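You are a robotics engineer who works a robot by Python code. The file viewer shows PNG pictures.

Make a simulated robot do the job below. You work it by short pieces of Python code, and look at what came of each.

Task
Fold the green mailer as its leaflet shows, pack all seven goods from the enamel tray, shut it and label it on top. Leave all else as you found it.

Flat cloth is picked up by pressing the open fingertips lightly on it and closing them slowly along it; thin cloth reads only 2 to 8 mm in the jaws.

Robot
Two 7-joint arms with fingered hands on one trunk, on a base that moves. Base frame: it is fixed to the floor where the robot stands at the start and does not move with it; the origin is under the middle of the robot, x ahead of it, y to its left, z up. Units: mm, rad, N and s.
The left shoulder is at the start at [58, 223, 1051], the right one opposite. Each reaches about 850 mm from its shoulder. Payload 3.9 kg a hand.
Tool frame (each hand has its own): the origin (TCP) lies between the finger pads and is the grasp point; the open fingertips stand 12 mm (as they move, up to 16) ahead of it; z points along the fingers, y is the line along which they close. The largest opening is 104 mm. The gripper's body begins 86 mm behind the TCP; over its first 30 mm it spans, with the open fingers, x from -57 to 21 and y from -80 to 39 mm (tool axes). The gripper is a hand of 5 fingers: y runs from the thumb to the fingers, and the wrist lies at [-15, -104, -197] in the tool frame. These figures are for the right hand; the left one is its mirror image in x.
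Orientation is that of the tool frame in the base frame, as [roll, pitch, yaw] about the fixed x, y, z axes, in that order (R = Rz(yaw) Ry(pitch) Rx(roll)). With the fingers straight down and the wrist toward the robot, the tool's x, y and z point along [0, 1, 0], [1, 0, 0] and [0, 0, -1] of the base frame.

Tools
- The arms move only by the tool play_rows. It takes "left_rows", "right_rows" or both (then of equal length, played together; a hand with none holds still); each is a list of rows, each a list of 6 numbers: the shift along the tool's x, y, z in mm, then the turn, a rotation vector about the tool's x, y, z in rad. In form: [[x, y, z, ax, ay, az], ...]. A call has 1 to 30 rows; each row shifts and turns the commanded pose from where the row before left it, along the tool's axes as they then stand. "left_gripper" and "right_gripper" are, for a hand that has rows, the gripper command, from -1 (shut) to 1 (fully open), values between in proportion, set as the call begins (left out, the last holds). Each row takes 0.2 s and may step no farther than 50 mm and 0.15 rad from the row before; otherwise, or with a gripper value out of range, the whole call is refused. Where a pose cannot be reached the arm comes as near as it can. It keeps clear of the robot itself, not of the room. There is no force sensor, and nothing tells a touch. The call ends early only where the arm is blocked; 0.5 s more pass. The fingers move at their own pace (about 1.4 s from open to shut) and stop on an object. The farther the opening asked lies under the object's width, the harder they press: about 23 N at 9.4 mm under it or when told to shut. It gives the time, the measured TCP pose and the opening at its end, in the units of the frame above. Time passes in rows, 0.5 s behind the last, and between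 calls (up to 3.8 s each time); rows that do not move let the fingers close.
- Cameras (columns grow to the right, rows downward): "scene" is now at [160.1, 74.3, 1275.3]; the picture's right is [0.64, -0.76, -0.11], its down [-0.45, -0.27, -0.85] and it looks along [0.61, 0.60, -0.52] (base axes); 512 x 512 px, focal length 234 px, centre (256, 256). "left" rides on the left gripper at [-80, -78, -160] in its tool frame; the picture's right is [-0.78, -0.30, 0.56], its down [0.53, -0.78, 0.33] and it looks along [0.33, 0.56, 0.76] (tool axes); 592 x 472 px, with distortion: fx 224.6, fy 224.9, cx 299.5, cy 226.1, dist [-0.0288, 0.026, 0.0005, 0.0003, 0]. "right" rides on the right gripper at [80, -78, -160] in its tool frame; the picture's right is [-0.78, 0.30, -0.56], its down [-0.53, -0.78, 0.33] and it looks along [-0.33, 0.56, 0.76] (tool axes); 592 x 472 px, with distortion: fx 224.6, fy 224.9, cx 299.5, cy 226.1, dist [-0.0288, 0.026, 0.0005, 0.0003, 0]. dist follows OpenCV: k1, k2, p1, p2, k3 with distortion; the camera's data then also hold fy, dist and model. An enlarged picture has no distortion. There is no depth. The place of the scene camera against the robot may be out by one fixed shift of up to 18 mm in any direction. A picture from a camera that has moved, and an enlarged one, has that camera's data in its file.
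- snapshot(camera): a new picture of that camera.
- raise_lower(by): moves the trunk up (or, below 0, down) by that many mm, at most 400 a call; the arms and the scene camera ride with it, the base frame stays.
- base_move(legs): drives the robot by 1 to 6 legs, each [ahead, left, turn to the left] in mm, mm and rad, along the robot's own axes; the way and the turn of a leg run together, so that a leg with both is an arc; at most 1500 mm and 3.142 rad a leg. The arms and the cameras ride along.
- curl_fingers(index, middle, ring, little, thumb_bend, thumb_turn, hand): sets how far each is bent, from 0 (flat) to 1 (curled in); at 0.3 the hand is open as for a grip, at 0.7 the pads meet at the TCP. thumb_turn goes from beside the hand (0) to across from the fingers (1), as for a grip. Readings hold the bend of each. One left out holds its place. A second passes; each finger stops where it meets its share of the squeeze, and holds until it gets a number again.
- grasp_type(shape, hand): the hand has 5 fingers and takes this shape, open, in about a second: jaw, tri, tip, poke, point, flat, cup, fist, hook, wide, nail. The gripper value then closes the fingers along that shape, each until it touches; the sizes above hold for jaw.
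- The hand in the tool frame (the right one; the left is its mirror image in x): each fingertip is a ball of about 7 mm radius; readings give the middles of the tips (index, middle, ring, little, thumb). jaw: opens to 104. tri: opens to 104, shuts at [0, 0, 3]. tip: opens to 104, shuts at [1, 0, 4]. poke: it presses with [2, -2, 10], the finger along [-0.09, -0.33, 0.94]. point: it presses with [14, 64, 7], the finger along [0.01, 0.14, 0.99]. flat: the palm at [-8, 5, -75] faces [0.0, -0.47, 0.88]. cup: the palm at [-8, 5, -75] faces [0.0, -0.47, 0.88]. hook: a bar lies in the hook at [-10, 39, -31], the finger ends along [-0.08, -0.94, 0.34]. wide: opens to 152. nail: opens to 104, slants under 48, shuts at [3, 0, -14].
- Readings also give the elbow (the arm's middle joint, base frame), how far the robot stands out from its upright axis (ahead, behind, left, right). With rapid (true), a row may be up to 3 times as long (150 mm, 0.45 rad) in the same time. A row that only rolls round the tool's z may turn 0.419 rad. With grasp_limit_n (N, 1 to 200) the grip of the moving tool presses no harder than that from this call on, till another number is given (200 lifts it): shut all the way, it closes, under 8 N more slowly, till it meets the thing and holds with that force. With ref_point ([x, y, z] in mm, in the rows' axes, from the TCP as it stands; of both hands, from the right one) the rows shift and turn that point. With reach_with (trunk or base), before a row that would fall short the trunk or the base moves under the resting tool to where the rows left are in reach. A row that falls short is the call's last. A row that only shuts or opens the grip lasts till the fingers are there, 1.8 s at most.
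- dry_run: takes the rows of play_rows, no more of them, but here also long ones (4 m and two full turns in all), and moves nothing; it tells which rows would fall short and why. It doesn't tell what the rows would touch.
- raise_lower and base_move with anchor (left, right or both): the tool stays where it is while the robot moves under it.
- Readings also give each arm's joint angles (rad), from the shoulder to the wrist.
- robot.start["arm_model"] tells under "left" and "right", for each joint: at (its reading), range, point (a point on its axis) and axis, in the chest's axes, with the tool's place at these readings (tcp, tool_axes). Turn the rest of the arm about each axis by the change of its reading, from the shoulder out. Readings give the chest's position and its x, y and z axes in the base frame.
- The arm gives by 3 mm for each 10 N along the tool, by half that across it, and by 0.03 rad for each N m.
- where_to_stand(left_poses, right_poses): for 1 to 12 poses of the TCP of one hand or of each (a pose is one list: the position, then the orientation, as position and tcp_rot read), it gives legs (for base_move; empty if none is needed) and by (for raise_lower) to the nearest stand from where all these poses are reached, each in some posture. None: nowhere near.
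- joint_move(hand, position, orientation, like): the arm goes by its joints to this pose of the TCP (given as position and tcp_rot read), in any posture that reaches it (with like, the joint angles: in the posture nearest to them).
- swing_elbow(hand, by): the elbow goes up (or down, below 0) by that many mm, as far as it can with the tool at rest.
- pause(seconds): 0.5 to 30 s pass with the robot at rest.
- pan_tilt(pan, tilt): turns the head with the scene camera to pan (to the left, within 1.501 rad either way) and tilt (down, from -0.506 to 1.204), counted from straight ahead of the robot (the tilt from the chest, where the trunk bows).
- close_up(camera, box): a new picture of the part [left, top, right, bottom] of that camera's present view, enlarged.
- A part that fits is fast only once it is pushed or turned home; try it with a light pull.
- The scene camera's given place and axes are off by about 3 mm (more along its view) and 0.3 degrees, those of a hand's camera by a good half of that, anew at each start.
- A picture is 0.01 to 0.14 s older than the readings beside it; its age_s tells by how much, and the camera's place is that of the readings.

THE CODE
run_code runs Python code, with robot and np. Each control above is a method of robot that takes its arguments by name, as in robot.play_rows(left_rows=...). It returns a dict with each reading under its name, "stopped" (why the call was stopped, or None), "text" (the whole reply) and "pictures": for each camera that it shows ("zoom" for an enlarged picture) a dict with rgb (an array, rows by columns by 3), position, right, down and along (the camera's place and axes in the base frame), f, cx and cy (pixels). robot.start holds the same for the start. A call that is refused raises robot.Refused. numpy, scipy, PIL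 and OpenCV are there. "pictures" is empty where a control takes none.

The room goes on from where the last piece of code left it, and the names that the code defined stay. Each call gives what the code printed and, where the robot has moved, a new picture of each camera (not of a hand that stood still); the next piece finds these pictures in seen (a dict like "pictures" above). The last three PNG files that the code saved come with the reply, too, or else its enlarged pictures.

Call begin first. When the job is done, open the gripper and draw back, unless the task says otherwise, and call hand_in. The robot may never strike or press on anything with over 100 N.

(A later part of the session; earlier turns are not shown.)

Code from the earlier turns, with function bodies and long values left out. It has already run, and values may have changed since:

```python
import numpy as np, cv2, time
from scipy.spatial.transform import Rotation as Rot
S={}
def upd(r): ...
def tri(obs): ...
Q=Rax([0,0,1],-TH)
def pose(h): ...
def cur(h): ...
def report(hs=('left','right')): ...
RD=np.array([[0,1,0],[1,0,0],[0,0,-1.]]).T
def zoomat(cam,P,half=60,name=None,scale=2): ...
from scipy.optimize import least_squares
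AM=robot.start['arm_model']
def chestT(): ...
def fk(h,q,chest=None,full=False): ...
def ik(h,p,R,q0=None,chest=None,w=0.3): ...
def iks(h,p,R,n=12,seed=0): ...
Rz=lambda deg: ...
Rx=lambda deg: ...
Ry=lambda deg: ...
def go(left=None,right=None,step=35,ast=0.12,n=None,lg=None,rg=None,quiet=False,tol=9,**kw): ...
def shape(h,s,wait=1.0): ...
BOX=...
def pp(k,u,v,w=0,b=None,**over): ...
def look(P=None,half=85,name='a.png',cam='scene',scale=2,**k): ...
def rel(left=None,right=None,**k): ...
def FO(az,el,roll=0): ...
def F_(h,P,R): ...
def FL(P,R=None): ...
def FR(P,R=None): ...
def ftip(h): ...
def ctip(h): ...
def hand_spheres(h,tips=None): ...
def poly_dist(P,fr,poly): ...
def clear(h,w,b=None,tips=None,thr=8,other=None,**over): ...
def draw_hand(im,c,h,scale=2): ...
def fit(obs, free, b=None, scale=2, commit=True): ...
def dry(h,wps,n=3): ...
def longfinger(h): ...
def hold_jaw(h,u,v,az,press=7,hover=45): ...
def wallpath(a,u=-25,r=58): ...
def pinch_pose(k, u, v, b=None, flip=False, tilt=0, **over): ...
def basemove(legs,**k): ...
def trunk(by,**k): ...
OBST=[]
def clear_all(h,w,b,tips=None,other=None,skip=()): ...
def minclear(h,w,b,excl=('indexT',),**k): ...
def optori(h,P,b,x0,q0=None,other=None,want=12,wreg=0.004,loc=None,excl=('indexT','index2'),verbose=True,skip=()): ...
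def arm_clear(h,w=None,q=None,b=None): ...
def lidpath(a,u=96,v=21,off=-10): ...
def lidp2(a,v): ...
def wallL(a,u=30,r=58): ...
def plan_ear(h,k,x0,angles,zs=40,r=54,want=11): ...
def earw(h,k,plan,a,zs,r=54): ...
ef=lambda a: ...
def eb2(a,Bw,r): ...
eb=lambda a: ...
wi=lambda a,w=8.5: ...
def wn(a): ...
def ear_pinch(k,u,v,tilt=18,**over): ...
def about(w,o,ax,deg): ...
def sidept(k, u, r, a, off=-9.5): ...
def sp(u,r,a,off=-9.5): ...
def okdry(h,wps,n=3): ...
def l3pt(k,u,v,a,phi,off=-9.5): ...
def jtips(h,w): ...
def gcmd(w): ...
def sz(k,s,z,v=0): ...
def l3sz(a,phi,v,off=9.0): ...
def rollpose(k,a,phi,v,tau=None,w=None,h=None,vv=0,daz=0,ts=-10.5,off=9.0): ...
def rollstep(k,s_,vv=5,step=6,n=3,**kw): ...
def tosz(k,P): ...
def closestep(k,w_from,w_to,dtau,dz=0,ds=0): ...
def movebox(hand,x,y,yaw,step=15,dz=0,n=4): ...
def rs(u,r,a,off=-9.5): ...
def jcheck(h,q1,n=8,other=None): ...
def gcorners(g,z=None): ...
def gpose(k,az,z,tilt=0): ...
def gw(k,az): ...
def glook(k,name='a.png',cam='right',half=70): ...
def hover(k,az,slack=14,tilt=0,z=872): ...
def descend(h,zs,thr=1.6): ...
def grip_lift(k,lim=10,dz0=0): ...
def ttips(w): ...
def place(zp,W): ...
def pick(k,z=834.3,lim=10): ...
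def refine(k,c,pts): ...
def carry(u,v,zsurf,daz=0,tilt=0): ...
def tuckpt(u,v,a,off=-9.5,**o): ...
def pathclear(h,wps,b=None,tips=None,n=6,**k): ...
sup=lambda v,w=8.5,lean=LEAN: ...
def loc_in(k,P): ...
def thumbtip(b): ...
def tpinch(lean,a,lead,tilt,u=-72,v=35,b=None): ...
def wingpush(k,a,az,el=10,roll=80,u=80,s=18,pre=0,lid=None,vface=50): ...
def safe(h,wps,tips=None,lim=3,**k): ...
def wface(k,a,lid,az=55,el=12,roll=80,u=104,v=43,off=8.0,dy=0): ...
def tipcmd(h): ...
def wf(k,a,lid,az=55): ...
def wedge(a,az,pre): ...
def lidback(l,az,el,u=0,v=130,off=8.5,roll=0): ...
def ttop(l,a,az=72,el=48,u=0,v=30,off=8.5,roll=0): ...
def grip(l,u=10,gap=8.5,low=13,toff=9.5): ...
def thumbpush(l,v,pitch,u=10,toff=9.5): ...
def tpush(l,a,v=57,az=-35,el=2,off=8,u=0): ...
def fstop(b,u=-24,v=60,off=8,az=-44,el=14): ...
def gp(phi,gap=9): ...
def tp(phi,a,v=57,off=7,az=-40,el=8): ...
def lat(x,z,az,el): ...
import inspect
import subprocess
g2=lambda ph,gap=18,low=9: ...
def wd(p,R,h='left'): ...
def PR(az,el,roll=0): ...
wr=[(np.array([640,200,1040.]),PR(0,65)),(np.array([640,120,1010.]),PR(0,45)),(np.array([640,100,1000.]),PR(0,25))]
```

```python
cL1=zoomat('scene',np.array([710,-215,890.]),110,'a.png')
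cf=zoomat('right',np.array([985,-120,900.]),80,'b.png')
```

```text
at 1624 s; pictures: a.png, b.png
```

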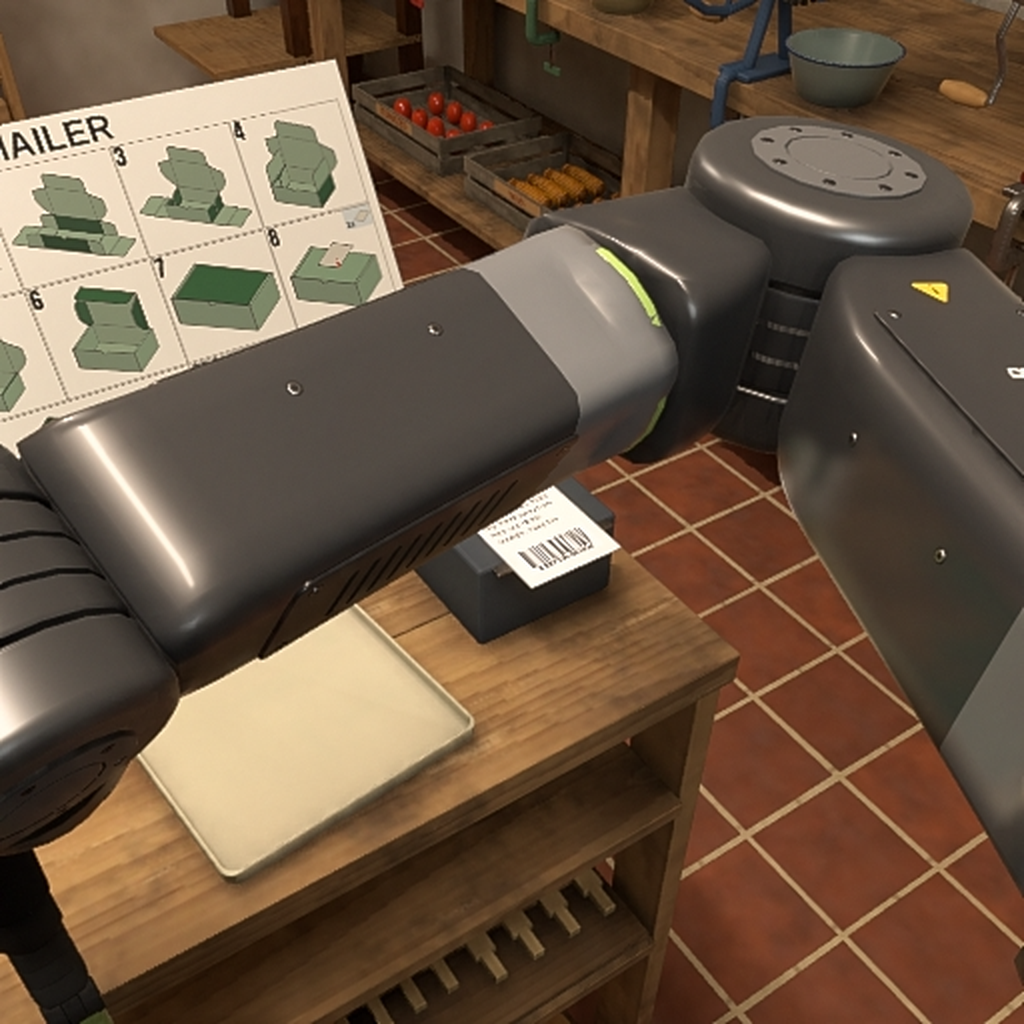

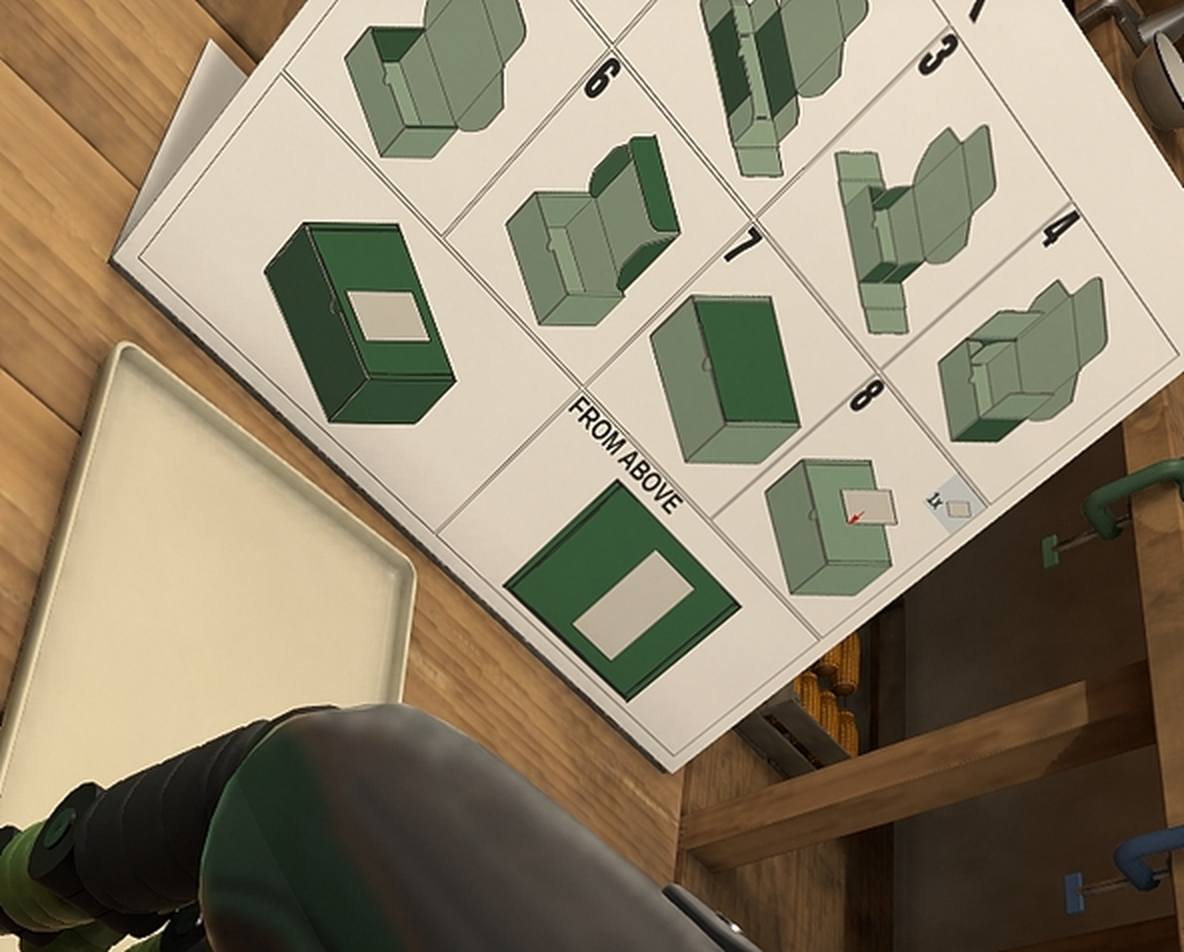

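```python
H=cv2.getPerspectiveTransform(np.float32([[618,479],[741,607],[627,702],[504,584]]),np.float32([[120.7,78.7],[-120.7,78.7],[-120.7,-78.7],[120.7,-78.7]]))
L=cv2.perspectiveTransform(np.float32([[[656,549],[693,589],[611,660],[573,623]]]),H)[0]; print(L.round(1),L.mean(0))
def scan(h,P,R,j=2,vals=(-1.2,-0.8,-0.4,0,0.4),q0=None):
    rg=np.array(AM[h]['range']); chest=chestT()
    for v in vals:
        for seed in ([0,0.5,v,1.8,1,0.7,-1],[0,0.5,v,1.8,-1,-0.7,1],[0,0.5,v,1.8,-1,0.7,1],[0,0.5,v,1.8,1,-0.7,-1]):
            def f(q):
                p,RR=fk(h,q,chest); return np.r_[p-P,200*Rot.from_matrix(RR@R.T).as_rotvec(),100*(q[j]-v)]
            s=least_squares(f,seed,bounds=(rg[:,0]+.03,rg[:,1]-.03),max_nfev=60)
            if np.linalg.norm(s.fun)<1.5 and abs(s.x[4])<1.9:
                print('  ',s.x.round(2),fk(h,s.x,full=True)[2][3].round()); break
for P,az,el in (((540,-150,960),0,25),((645,-215,905),0,25)):
    print(P); scan('right',np.array(P,float),PR(az,el))
```

```text
[[ 17.9  57.6]
 [-57.4  56.3]
 [-58.4 -57.7]
 [ 17.  -57.5]] [-20.224  -0.317]
(540, -150, 960)
   [ 0.28  1.39 -1.2   2.12  1.81  1.22 -0.78] [ 166. -350. 1136.]
   [-0.07  1.34 -0.8   2.12  1.78  1.13 -0.8 ] [ 145. -347. 1120.]
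   [-0.38  1.21 -0.4   2.12  1.71  0.96 -0.84] [ 108. -335. 1088.]
   [-0.53  0.81  0.    2.12  1.52  0.52 -0.87] [  38. -268. 1006.]
   [-0.38  0.13  0.4   2.12 -1.29  0.26  1.62] [ 30. -80. 903.]
(645, -215, 905)
   [ 0.47  1.18 -1.2   1.59  1.7   0.98 -0.47] [ 207. -326. 1084.]
   [ 0.19  1.11 -0.8   1.59  1.57  0.83 -0.49] [ 180. -317. 1054.]
   [-0.03  0.94 -0.4   1.59  1.35  0.62 -0.45] [ 148. -290. 1008.]
   [-0.11  0.63 -0.    1.59  0.68  0.32 -0.05] [ 123. -224.  944.]
   [-0.03  0.23  0.4   1.59 -0.97  0.4   1.25] [ 142. -113.  892.]
at 1624 s; pictures: none, as the robot has not moved
```

```python
p,R=cur('right')
wr=[(np.array([530,40,1020.]),PR(0,90)),(np.array([570,-100,1000.]),PR(0,60)),(np.array([570,-150,975.]),PR(0,30))]
try: safe('right',wr); print('ok')
except Exception as e: print(e)
q=np.array(S['right_joint angles'])
for w in wr:
    q,e=ik('right',*w,q0=q); print(q.round(2),round(e,1))
```

```text
right [(163.9, 'R:indexT'), (125.0, 'obst2:middleT'), (97.0, 'table:thumbT')]
ok
[ 1.56  0.88 -1.51  2.31  0.95 -1.52  1.43] 0.0
[ 1.32  1.42 -1.66  2.38  0.05 -0.96  1.55] 0.0
[ 1.04  1.42 -1.87  2.15 -1.11 -1.16  2.33] 0.0
at 1624 s; pictures: scene
```

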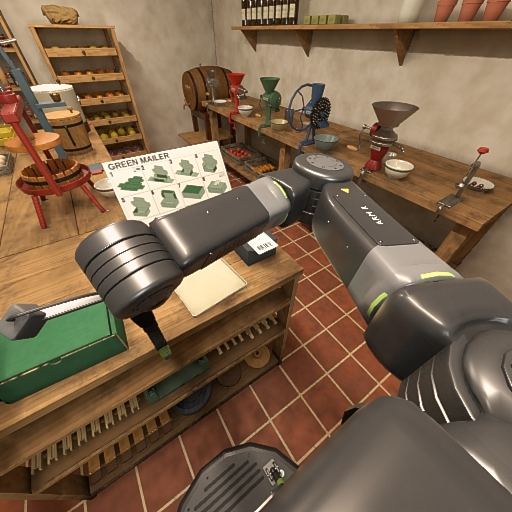

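```python
go(right=wr)
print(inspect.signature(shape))
shape('right','tri')
print(np.round(S['right_joint angles'],2),Q@np.array(S['right_elbow']))
```

```text
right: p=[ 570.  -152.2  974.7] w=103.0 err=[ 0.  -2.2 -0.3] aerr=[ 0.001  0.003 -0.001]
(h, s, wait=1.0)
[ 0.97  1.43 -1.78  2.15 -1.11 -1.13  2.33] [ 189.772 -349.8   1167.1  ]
at 1629 s; pictures: scene, right
```

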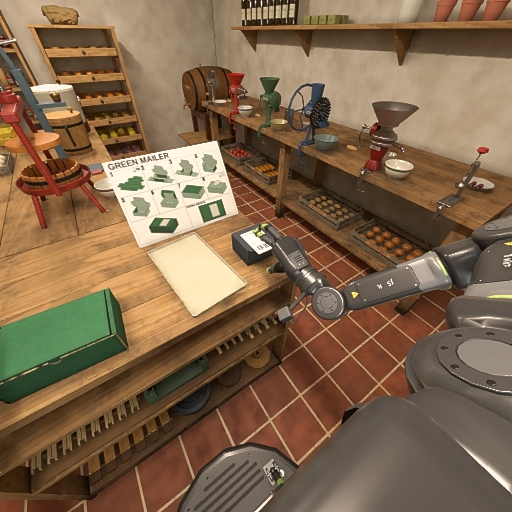

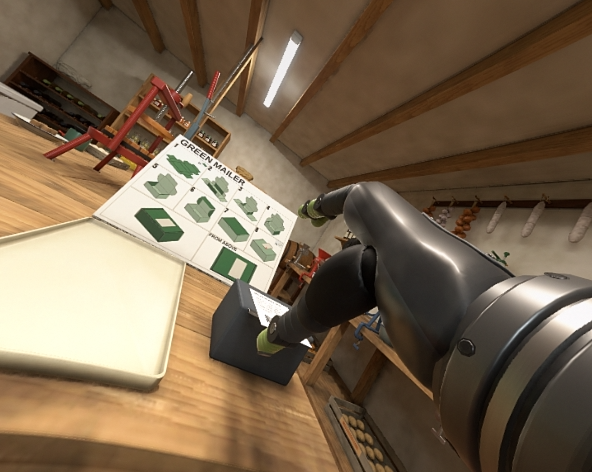

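```python
wr=[(np.array([550,-290,945.]),PR(0,35))]
safe('right',wr,tips=ttips(104)); go(right=wr)
cS=zoomat('scene',np.array([705,-215,880.]),45,'a.png')
cH=zoomat('right',np.array([705,-215,880.]),60,'b.png')
print(cS['position'],cH['position'])
```

```text
right [(80.0, 'table:thumbT')]
right: p=[ 549.1 -290.   942.4] w=103.2 err=[-0.9 -0.  -2.6] aerr=[ 0.004 -0.003  0.004]
[ 198.955  134.506 1402.578] [ 373.205 -209.358  971.4  ]
at 1631 s; pictures: scene, right, a.png, b.png
```

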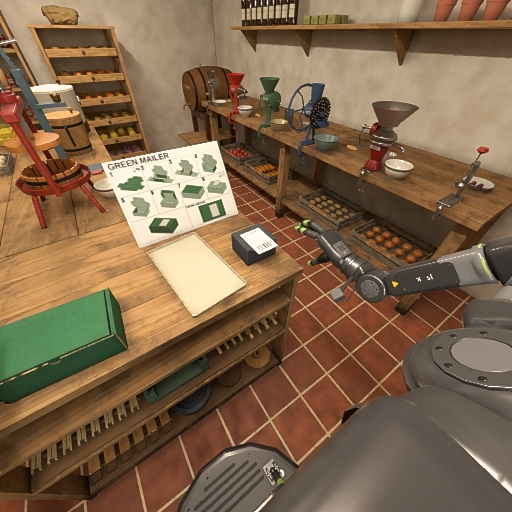

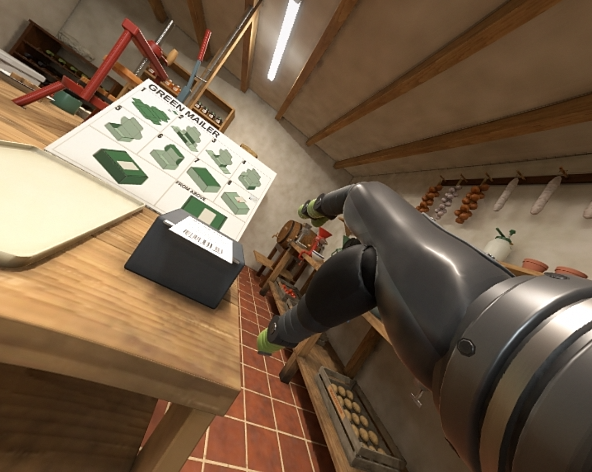

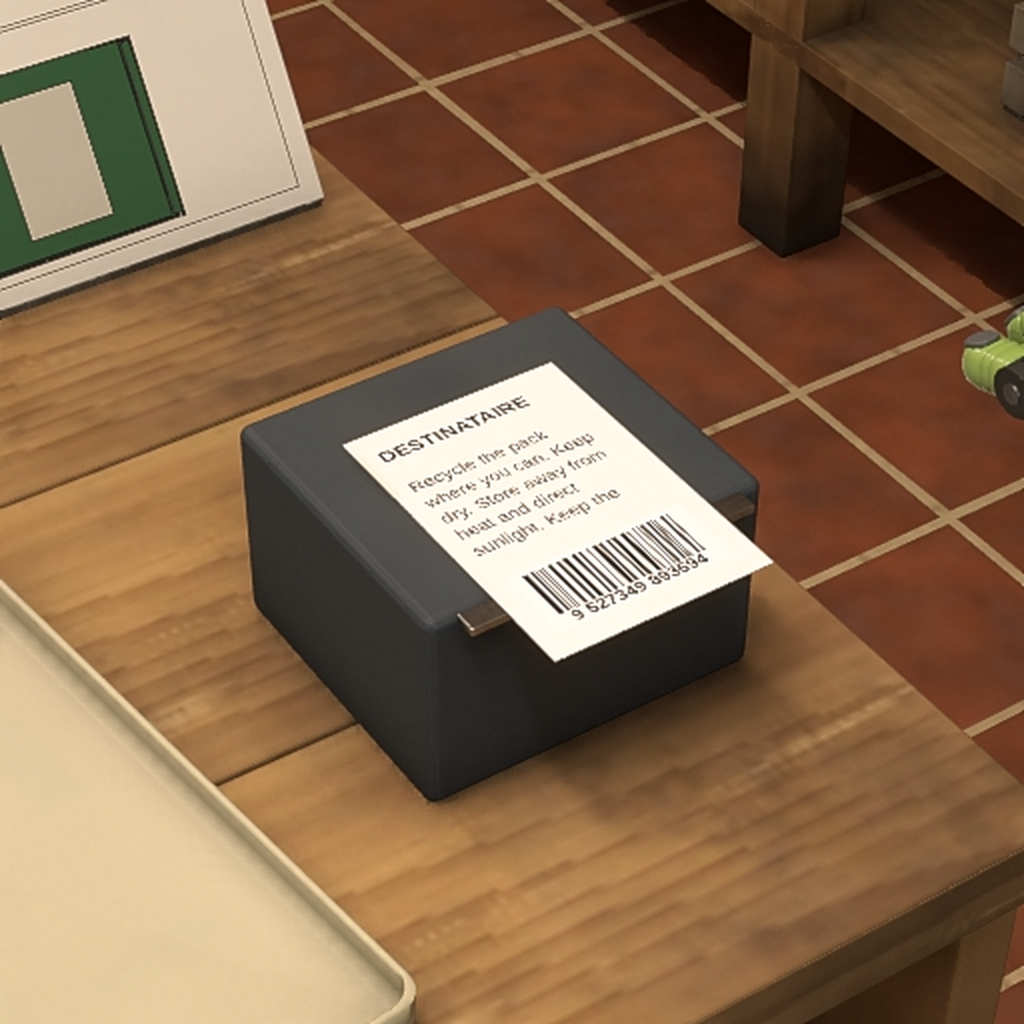

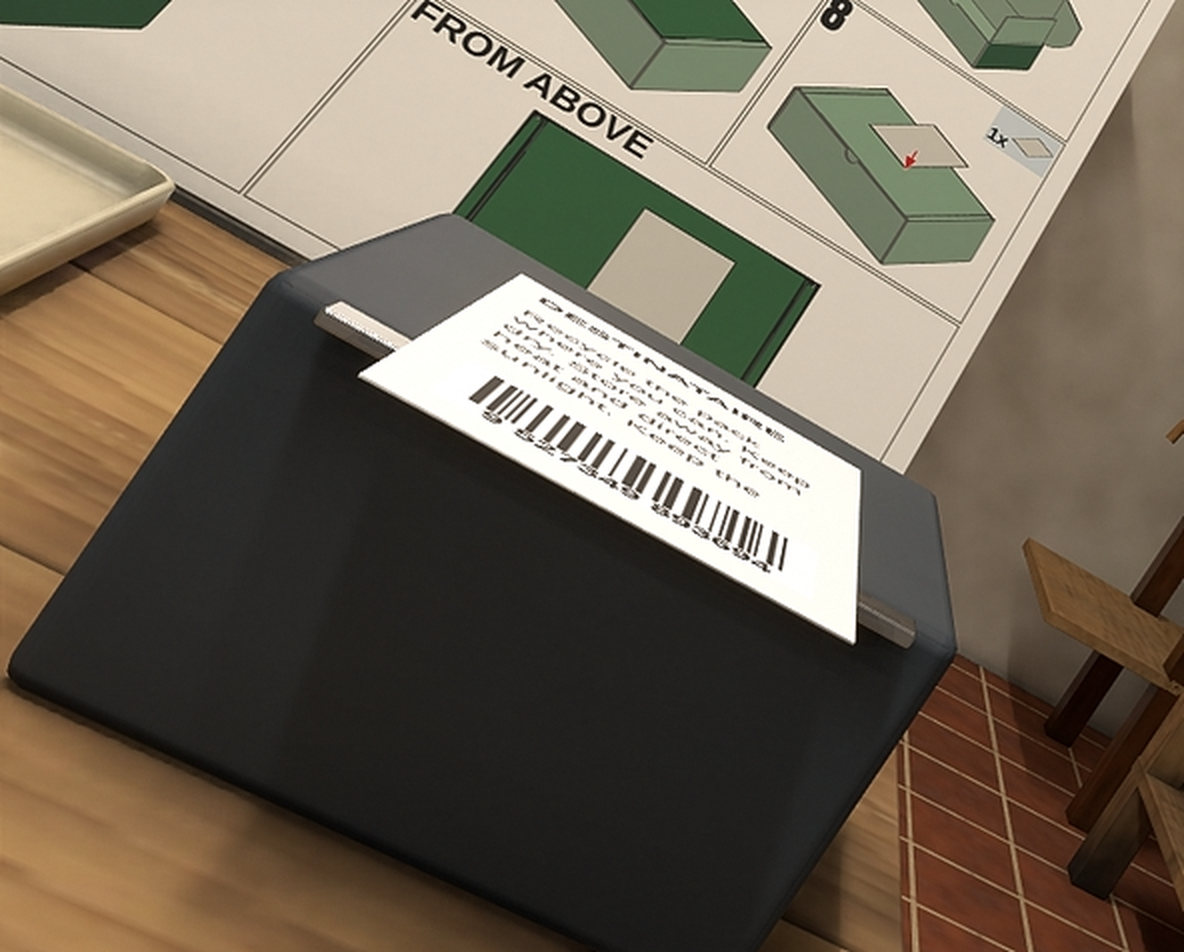

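```python
h2=lambda uv:(np.array(uv)+.5)/2-.5
pts={'FL':((555,661),(359,376)),'FR':((773,564),(855,641)),'BR':((552,362),(860,470)),'BL':((343,444),(522,274)),
'lipL':((471,630),(314,320)),'lipR':((754,508),(909,638)),'prFLbot':((433,800),(9,675)),'prFLtop':((431,624),(275,283)),'prFRtop':((757,482),(953,650)),'prBLtop':((243,430),(447,214)),'prBRtop':((558,308),(935,494))}
LP={}
for k,(a,b) in pts.items():
    P,e=tri([(cS,*h2(a)),(cH,*h2(b))]); LP[k]=P; print(k,P.round(1),np.round(e,1))
for a,b in (('FL','FR'),('BL','BR'),('FL','BL'),('FR','BR')):
    d=LP[b]-LP[a]; print(a,b,np.linalg.norm(d).round(1),np.degrees(np.arctan2(d[1],d[0])).round(1))
```

```text
FL [ 636.4 -180.   894.9] [1.2 1.2]
FR [ 633.9 -255.7  896. ] [1.7 1.7]
BR [ 748.9 -257.3  895.6] [1.5 1.5]
BL [ 751.1 -181.3  895. ] [1.4 1.4]
lipL [ 661.9 -168.5  892.1] [0.6 0.6]
lipR [ 658.4 -267.6  894. ] [1.2 1.2]
prFLbot [ 670.7 -160.2  820.5] [1.2 1.2]
prFLtop [ 670.2 -160.3  892. ] [0.4 0.4]
prFRtop [ 668.5 -277.   892.9] [1.5 1.5]
prBLtop [ 776.6 -160.9  892.8] [1.7 1.7]
prBRtop [ 773.2 -277.1  894.3] [2. 2.]
FL FR 75.7 -91.9
BL BR 76.1 -91.7
FL BL 114.7 -0.6
FR BR 114.9 -0.8
at 1631 s; pictures: none, as the robot has not moved
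```

```python
OBST[2]=([667,-279,820],[779,-158,894]); 
if len(OBST)==3: OBST.append(([659,-268,890],[668,-168,894]))
LAB=dict(front=(LP['FL']+LP['FR'])/2,yaw=-1.0)
print(LAB)
def lpose(s,el,dz=0,az=-1.0):
    R=PR(az,el); P=LAB['front']+Rz(az)@np.array([s,0,dz]); return (P-R@np.array([0,0,3.5]),R)
for el in (8,12,16,20):
    print(el,minclear('right',lpose(11,el),BOX,excl=(),tips=ttips(30)))
wr=[(np.array([570,-225,915.]),PR(-1,20)),lpose(-25,14)]
safe('right',wr,tips=ttips(34))
go(right=wr,rg=gcmd(34),step=20,grasp_limit_n=8)
upd(robot.pause(seconds=1))
print(np.round(S['right_fingertips'],1),np.round(S['right_joint angles'],2))
cS=look(LAB['front']+[-15,0,0],40,'a.png',box=False)
cH=look(LAB['front']+[-15,0,0],40,'b.png',cam='right',box=False)
```

```text
{'front': array([ 635.162, -217.869,  895.419]), 'yaw': -1.0}
8 [(15.9, 'obst3:thumbT'), (16.5, 'obst2:thumbT'), (24.2, 'table:thumb1')]
12 [(16.8, 'obst3:thumbT'), (18.1, 'obst2:thumbT'), (27.6, 'table:thumb1')]
16 [(16.3, 'obst3:indexT'), (19.5, 'obst2:indexT'), (31.3, 'table:thumb1')]
20 [(15.4, 'obst3:indexT'), (18.3, 'obst2:indexT'), (35.1, 'table:thumb1')]
right [(61.1, 'table:thumb2'), (29.0, 'table:thumb1')]
right: p=[ 605.8 -217.3  895.8] w=33.7 err=[-1.   0.1 -0.5] aerr=[0.003 0.004 0.002]
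[[  9.1  23.9   4.5]
 [ -8.7  24.2   4. ]
 [-24.6  -6.7 -54.1]
 [-37.2  -7.9 -61. ]
 [  0.4 -24.1   3.1]] [ 0.8   1.13 -1.82  1.51 -1.4  -1.47  2.78]
at 1634 s; pictures: scene, right, a.png, b.png
```

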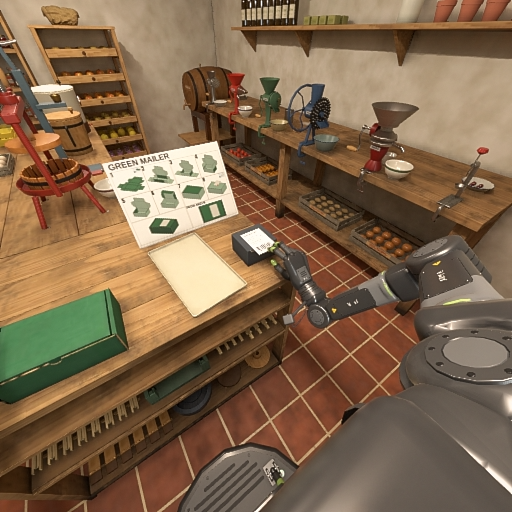

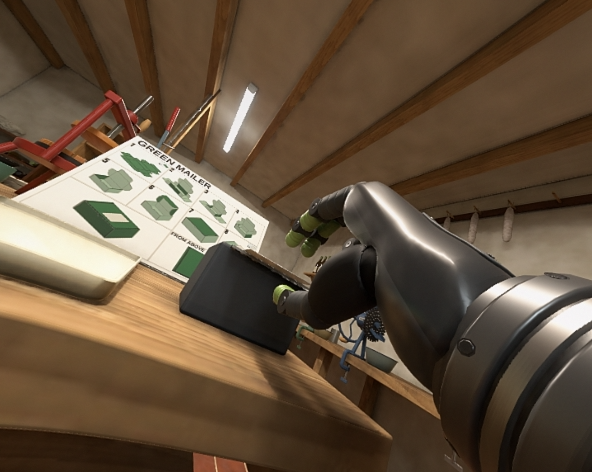

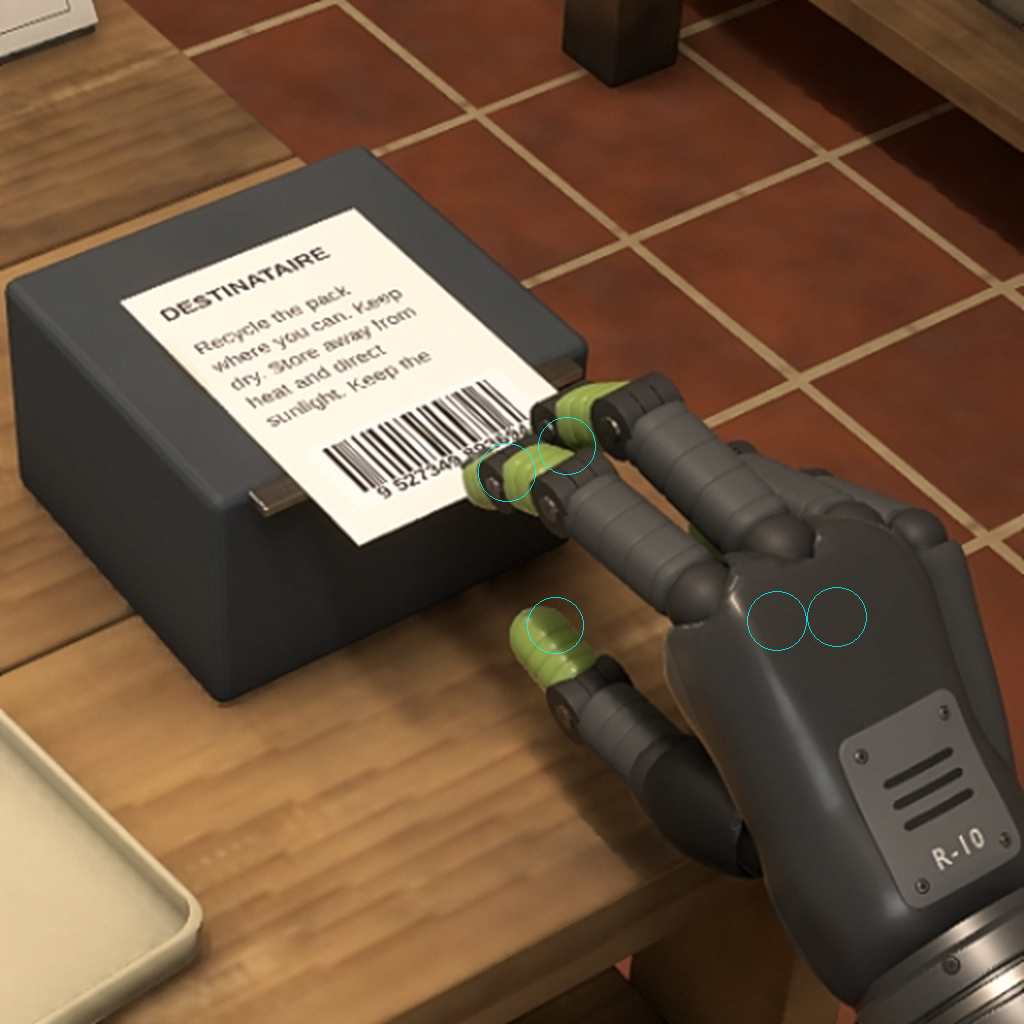

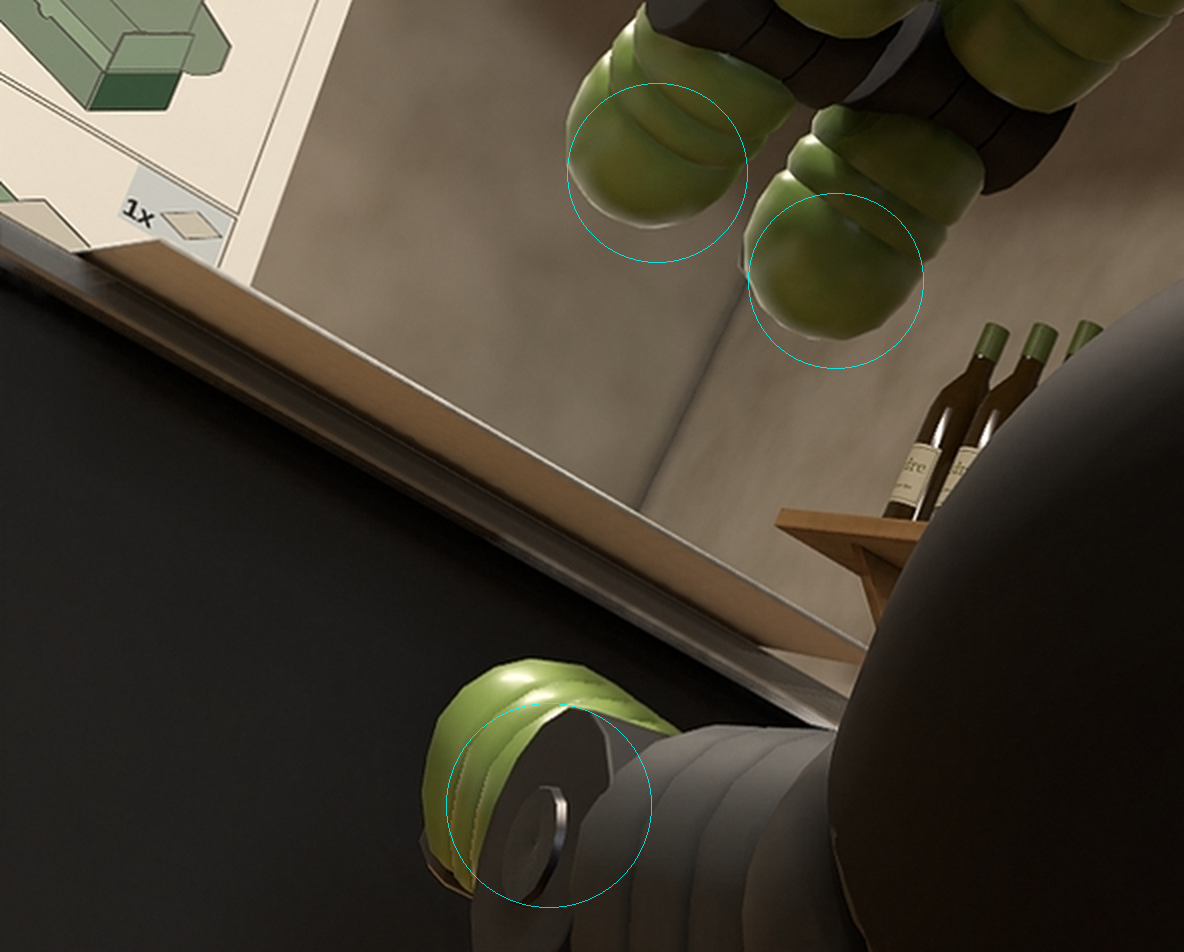

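```python
for k,(a,b) in {'thumb':((537,632),(530,762)),'index':((491,481),(655,138)),'FL':((359,545),(158,240))}.items():
    P,e=tri([(cS,*h2(a)),(cH,*h2(b))]); print(k,P.round(1),np.round(e,1))
p,R=pose('right'); print((p+np.array(S['right_fingertips'])@R.T).round(1))
```

```text
thumb [ 602.6 -212.9  873. ] [1.5 1.5]
index [ 614.9 -205.2  918.9] [1.8 1.8]
FL [ 634.1 -180.   896.1] [1.7 1.7]
[[ 616.6 -209.3  917.8]
 [ 615.9 -227.1  918.2]
 [ 551.8 -242.   902.3]
 [ 544.7 -254.6  902.8]
 [ 603.4 -217.7  871.6]]
at 1634 s; pictures: none, as the robot has not moved
```

```python
LAB['front']=np.array([634.5,-222.0,895.0])
wr=[lpose(-10,12),lpose(10,12)]
safe('right',wr,tips=ttips(30))
go(right=wr,step=5)
go(right=[lpose(10,12)],rg=gcmd(14),n=5)
print(np.round(S['right_fingertips'],1),np.round(S['right_joint angles'],2))
cS=look(LAB['front']+[5,0,0],40,'a.png',box=False,hands=False)
cH=look(LAB['front']+[5,0,0],35,'b.png',cam='right',box=False,hands=False)
```

```text
right [(27.2, 'table:thumb1'), (17.3, 'obst3:indexT')]
right: p=[ 639.8 -222.7  897.6] w=33.7 err=[-1.2 -0.6  1.9] aerr=[ 0.003  0.004 -0.004]
right: p=[ 639.9 -222.5  897.4] w=15.5 err=[-1.2 -0.4  1.7] aerr=[ 0.003  0.003 -0.003]
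[[  8.7  13.7   4. ]
 [ -9.6  13.4   4.9]
 [-24.6  -6.7 -54.1]
 [-36.9  -7.6 -61.6]
 [ -0.2 -15.6   2.9]] [ 0.82  1.06 -1.79  1.38 -1.4  -1.44  2.83]
at 1638 s; pictures: scene, right, a.png, b.png
```

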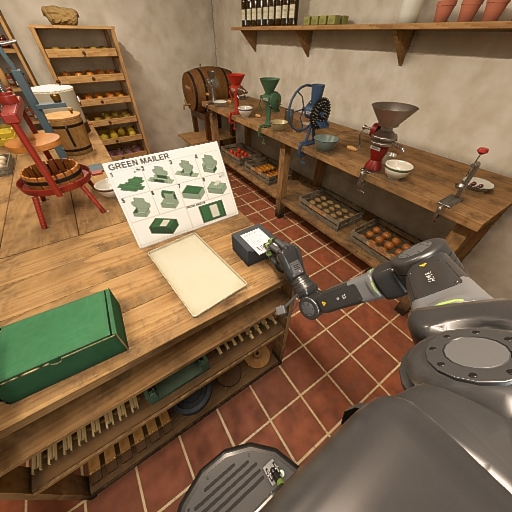

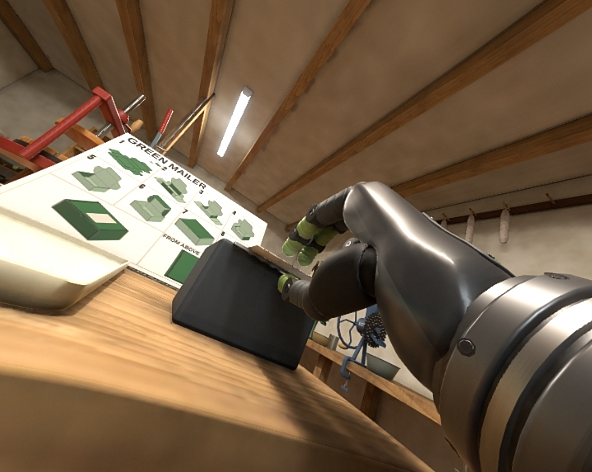

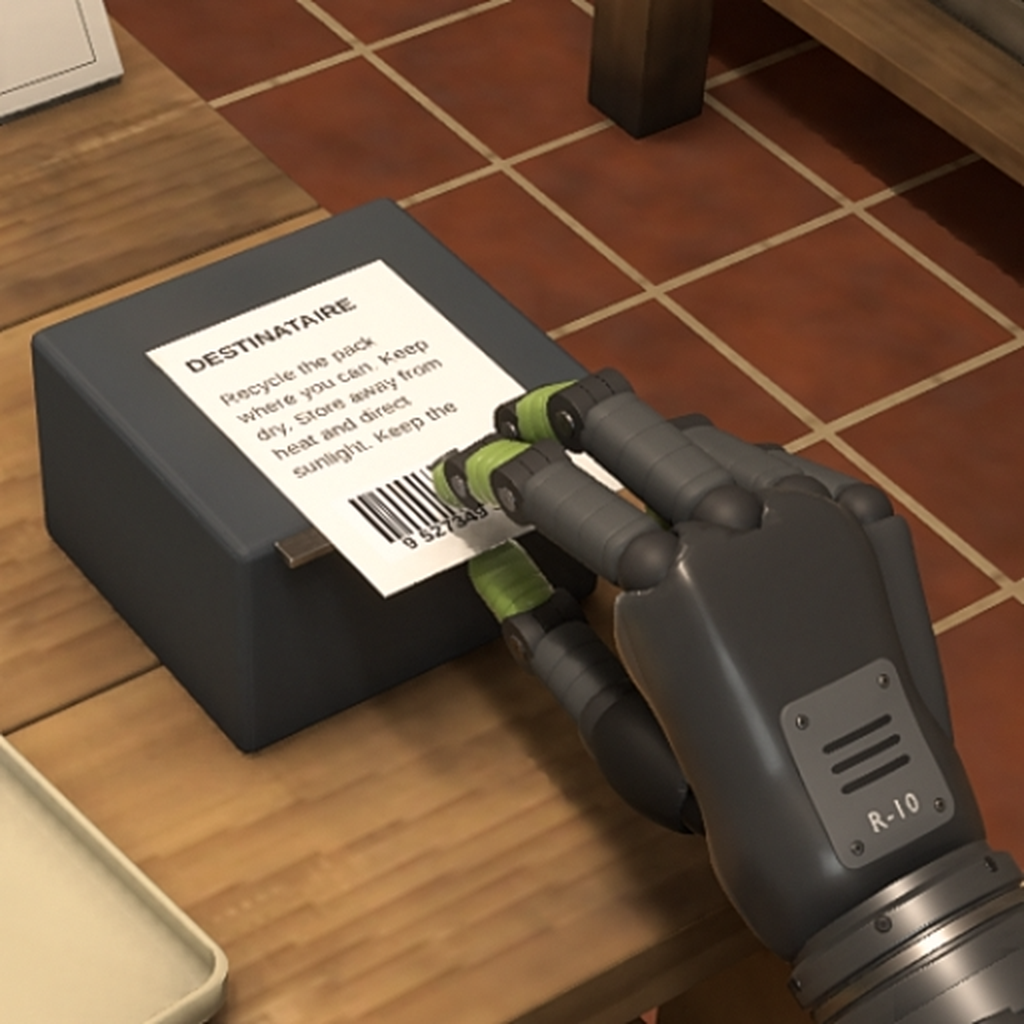

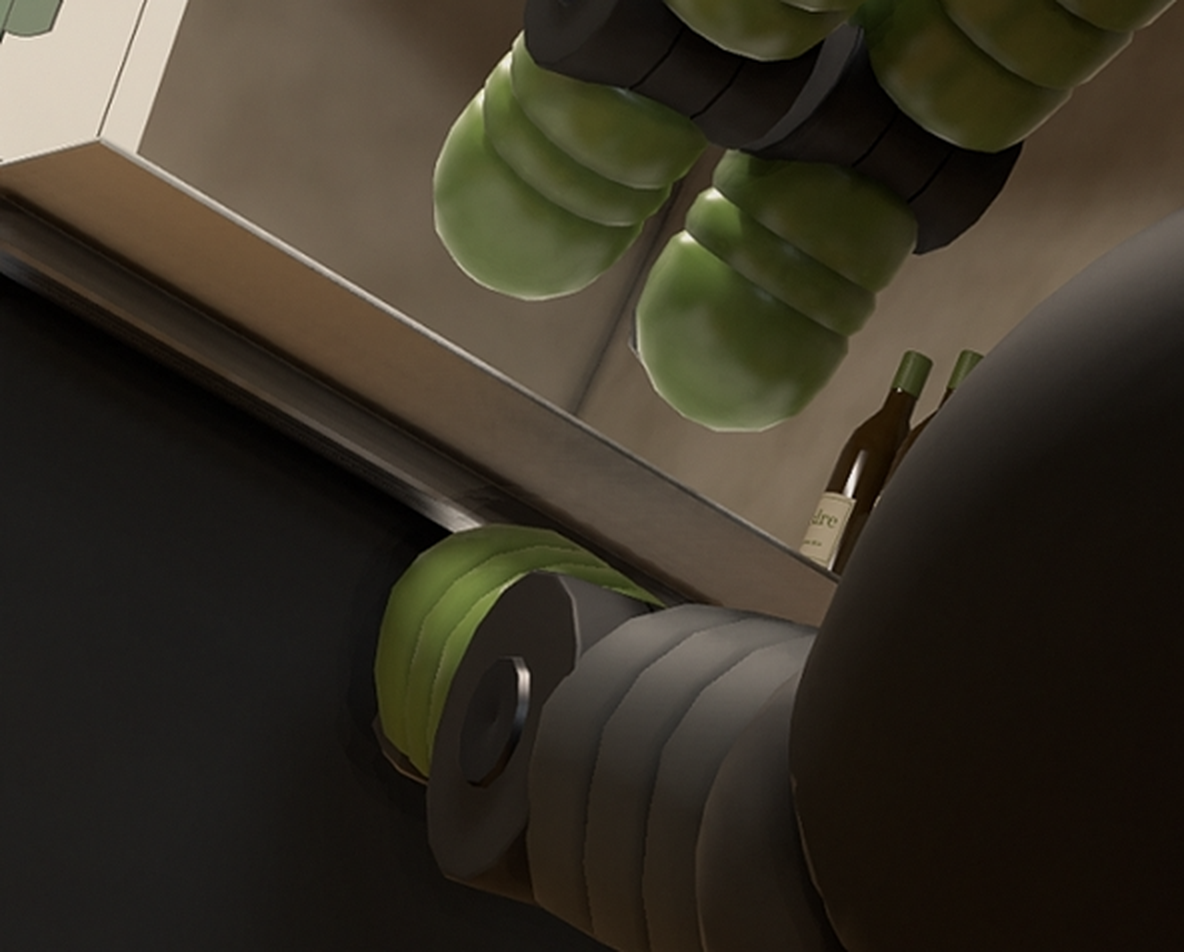

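```python
go(right=[lpose(13.5,11,dz=-1)],n=3)
go(right=[lpose(13.5,11,dz=-1)],rg=gcmd(6),n=5,grasp_limit_n=6)
go(right=[lpose(13.5,11,dz=-1)],rg=-1,n=9,grasp_limit_n=6)
print(np.round(S['right_fingertips'],1),np.round(S['right_joint angles'],2))
cS=look(LAB['front']+[25,0,0],45,'a.png',box=False,hands=False)
cH=look(LAB['front']+[5,0,0],40,'b.png',cam='right',box=False,hands=False)
```

```text
right: p=[ 643.4 -221.6  895.2] w=15.5 err=[-1.2  0.5  0.5] aerr=[ 0.003  0.001 -0.001]
right: p=[ 643.5 -221.7  895.4] w=6.2 err=[-1.1  0.5  0.7] aerr=[ 0.003  0.001 -0.001]
right: p=[ 643.2 -221.3  896.2] w=0.0 err=[-1.4  0.8  1.5] aerr=[ 0.003  0.    -0.003]
[[  8.9   4.4   5.1]
 [ -9.4   5.6   3.7]
 [-25.2  -4.9 -65. ]
 [-37.2  -5.5 -69.8]
 [  0.3  -6.7   3.1]] [ 0.81  1.04 -1.78  1.34 -1.4  -1.46  2.84]
at 1643 s; pictures: scene, right, a.png, b.png
```

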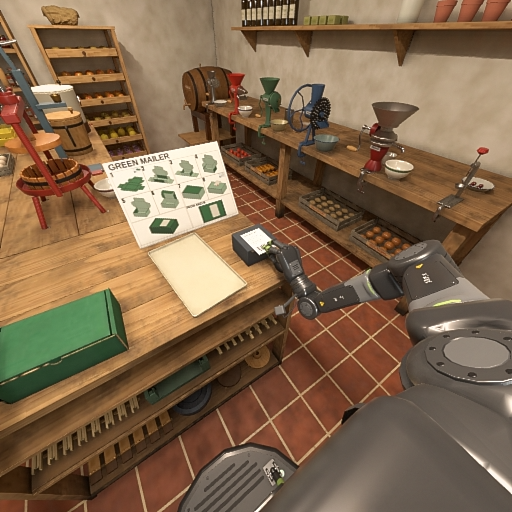

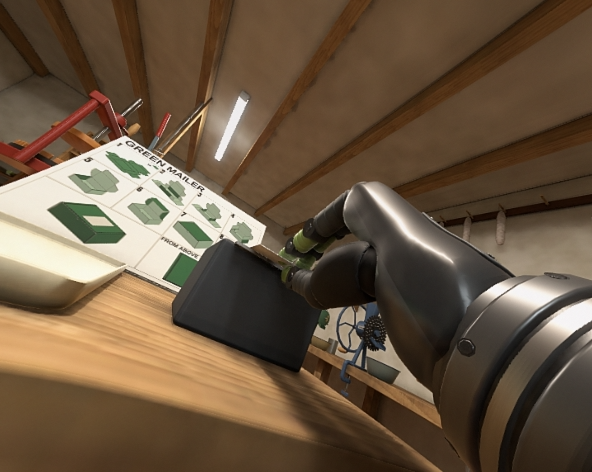

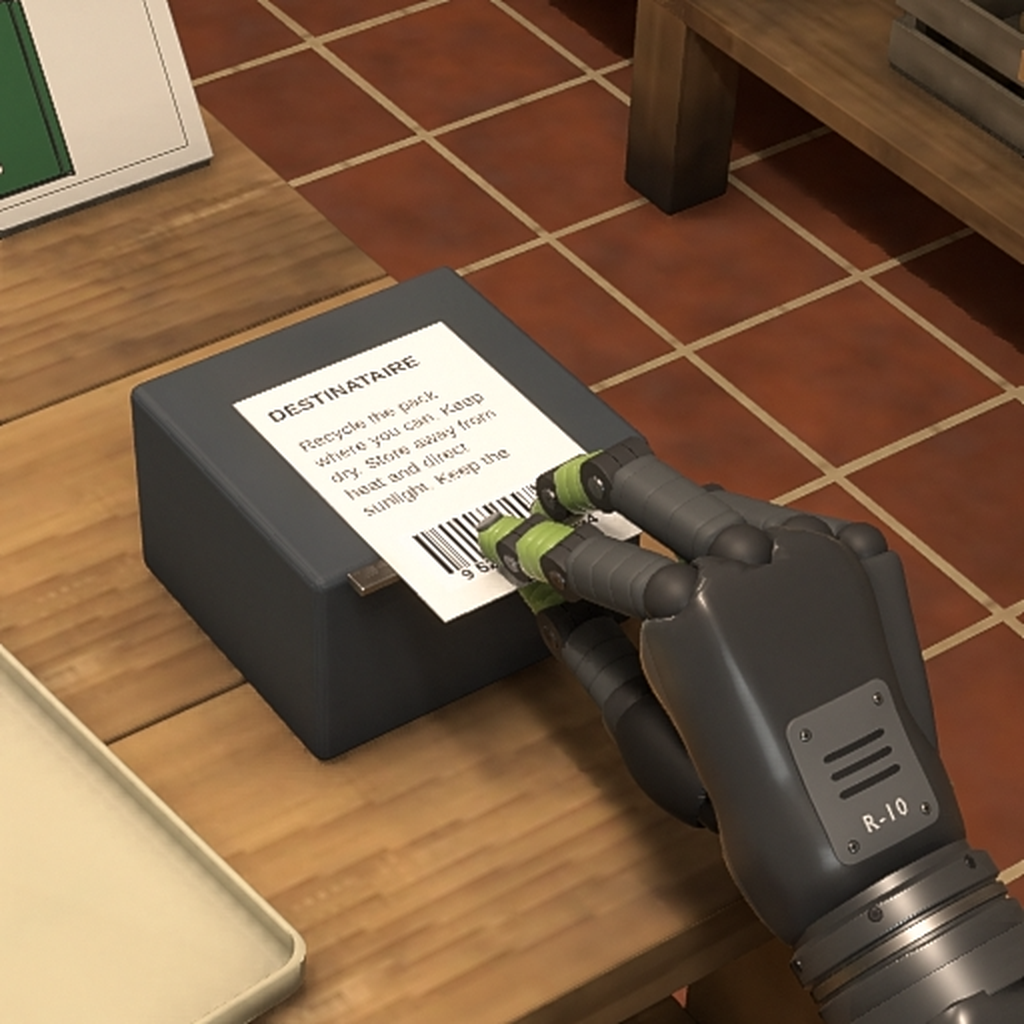

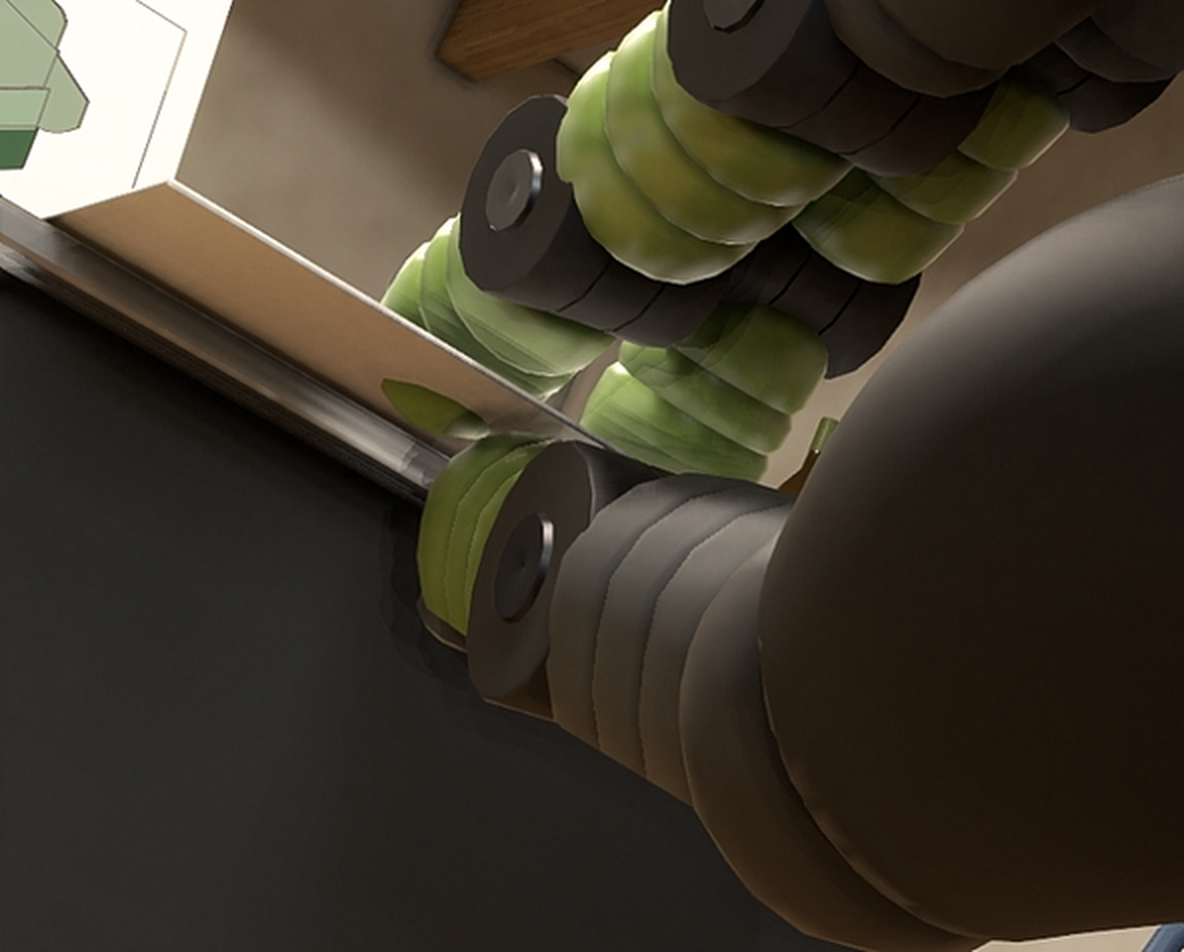

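```python
go(right=[lpose(13.5,12,dz=8)],step=1.5)
print(np.round(S['right_fingertips'],1))
cS=look(LAB['front']+[25,0,0],45,'a.png',box=False,hands=False)
cH=look(LAB['front']+[25,0,0],55,'b.png',cam='right',box=False,hands=False)
```

```text
right: p=[ 643.1 -222.2  903.6] w=0.0 err=[-1.5 -0.  -0.1] aerr=[ 0.002 -0.003 -0.002]
[[  8.7   3.4   4.4]
 [ -9.4   5.6   4. ]
 [-25.2  -4.9 -65. ]
 [-37.2  -5.5 -69.8]
 [  0.3  -6.7   3.1]]
at 1645 s; pictures: scene, right, a.png, b.png
```

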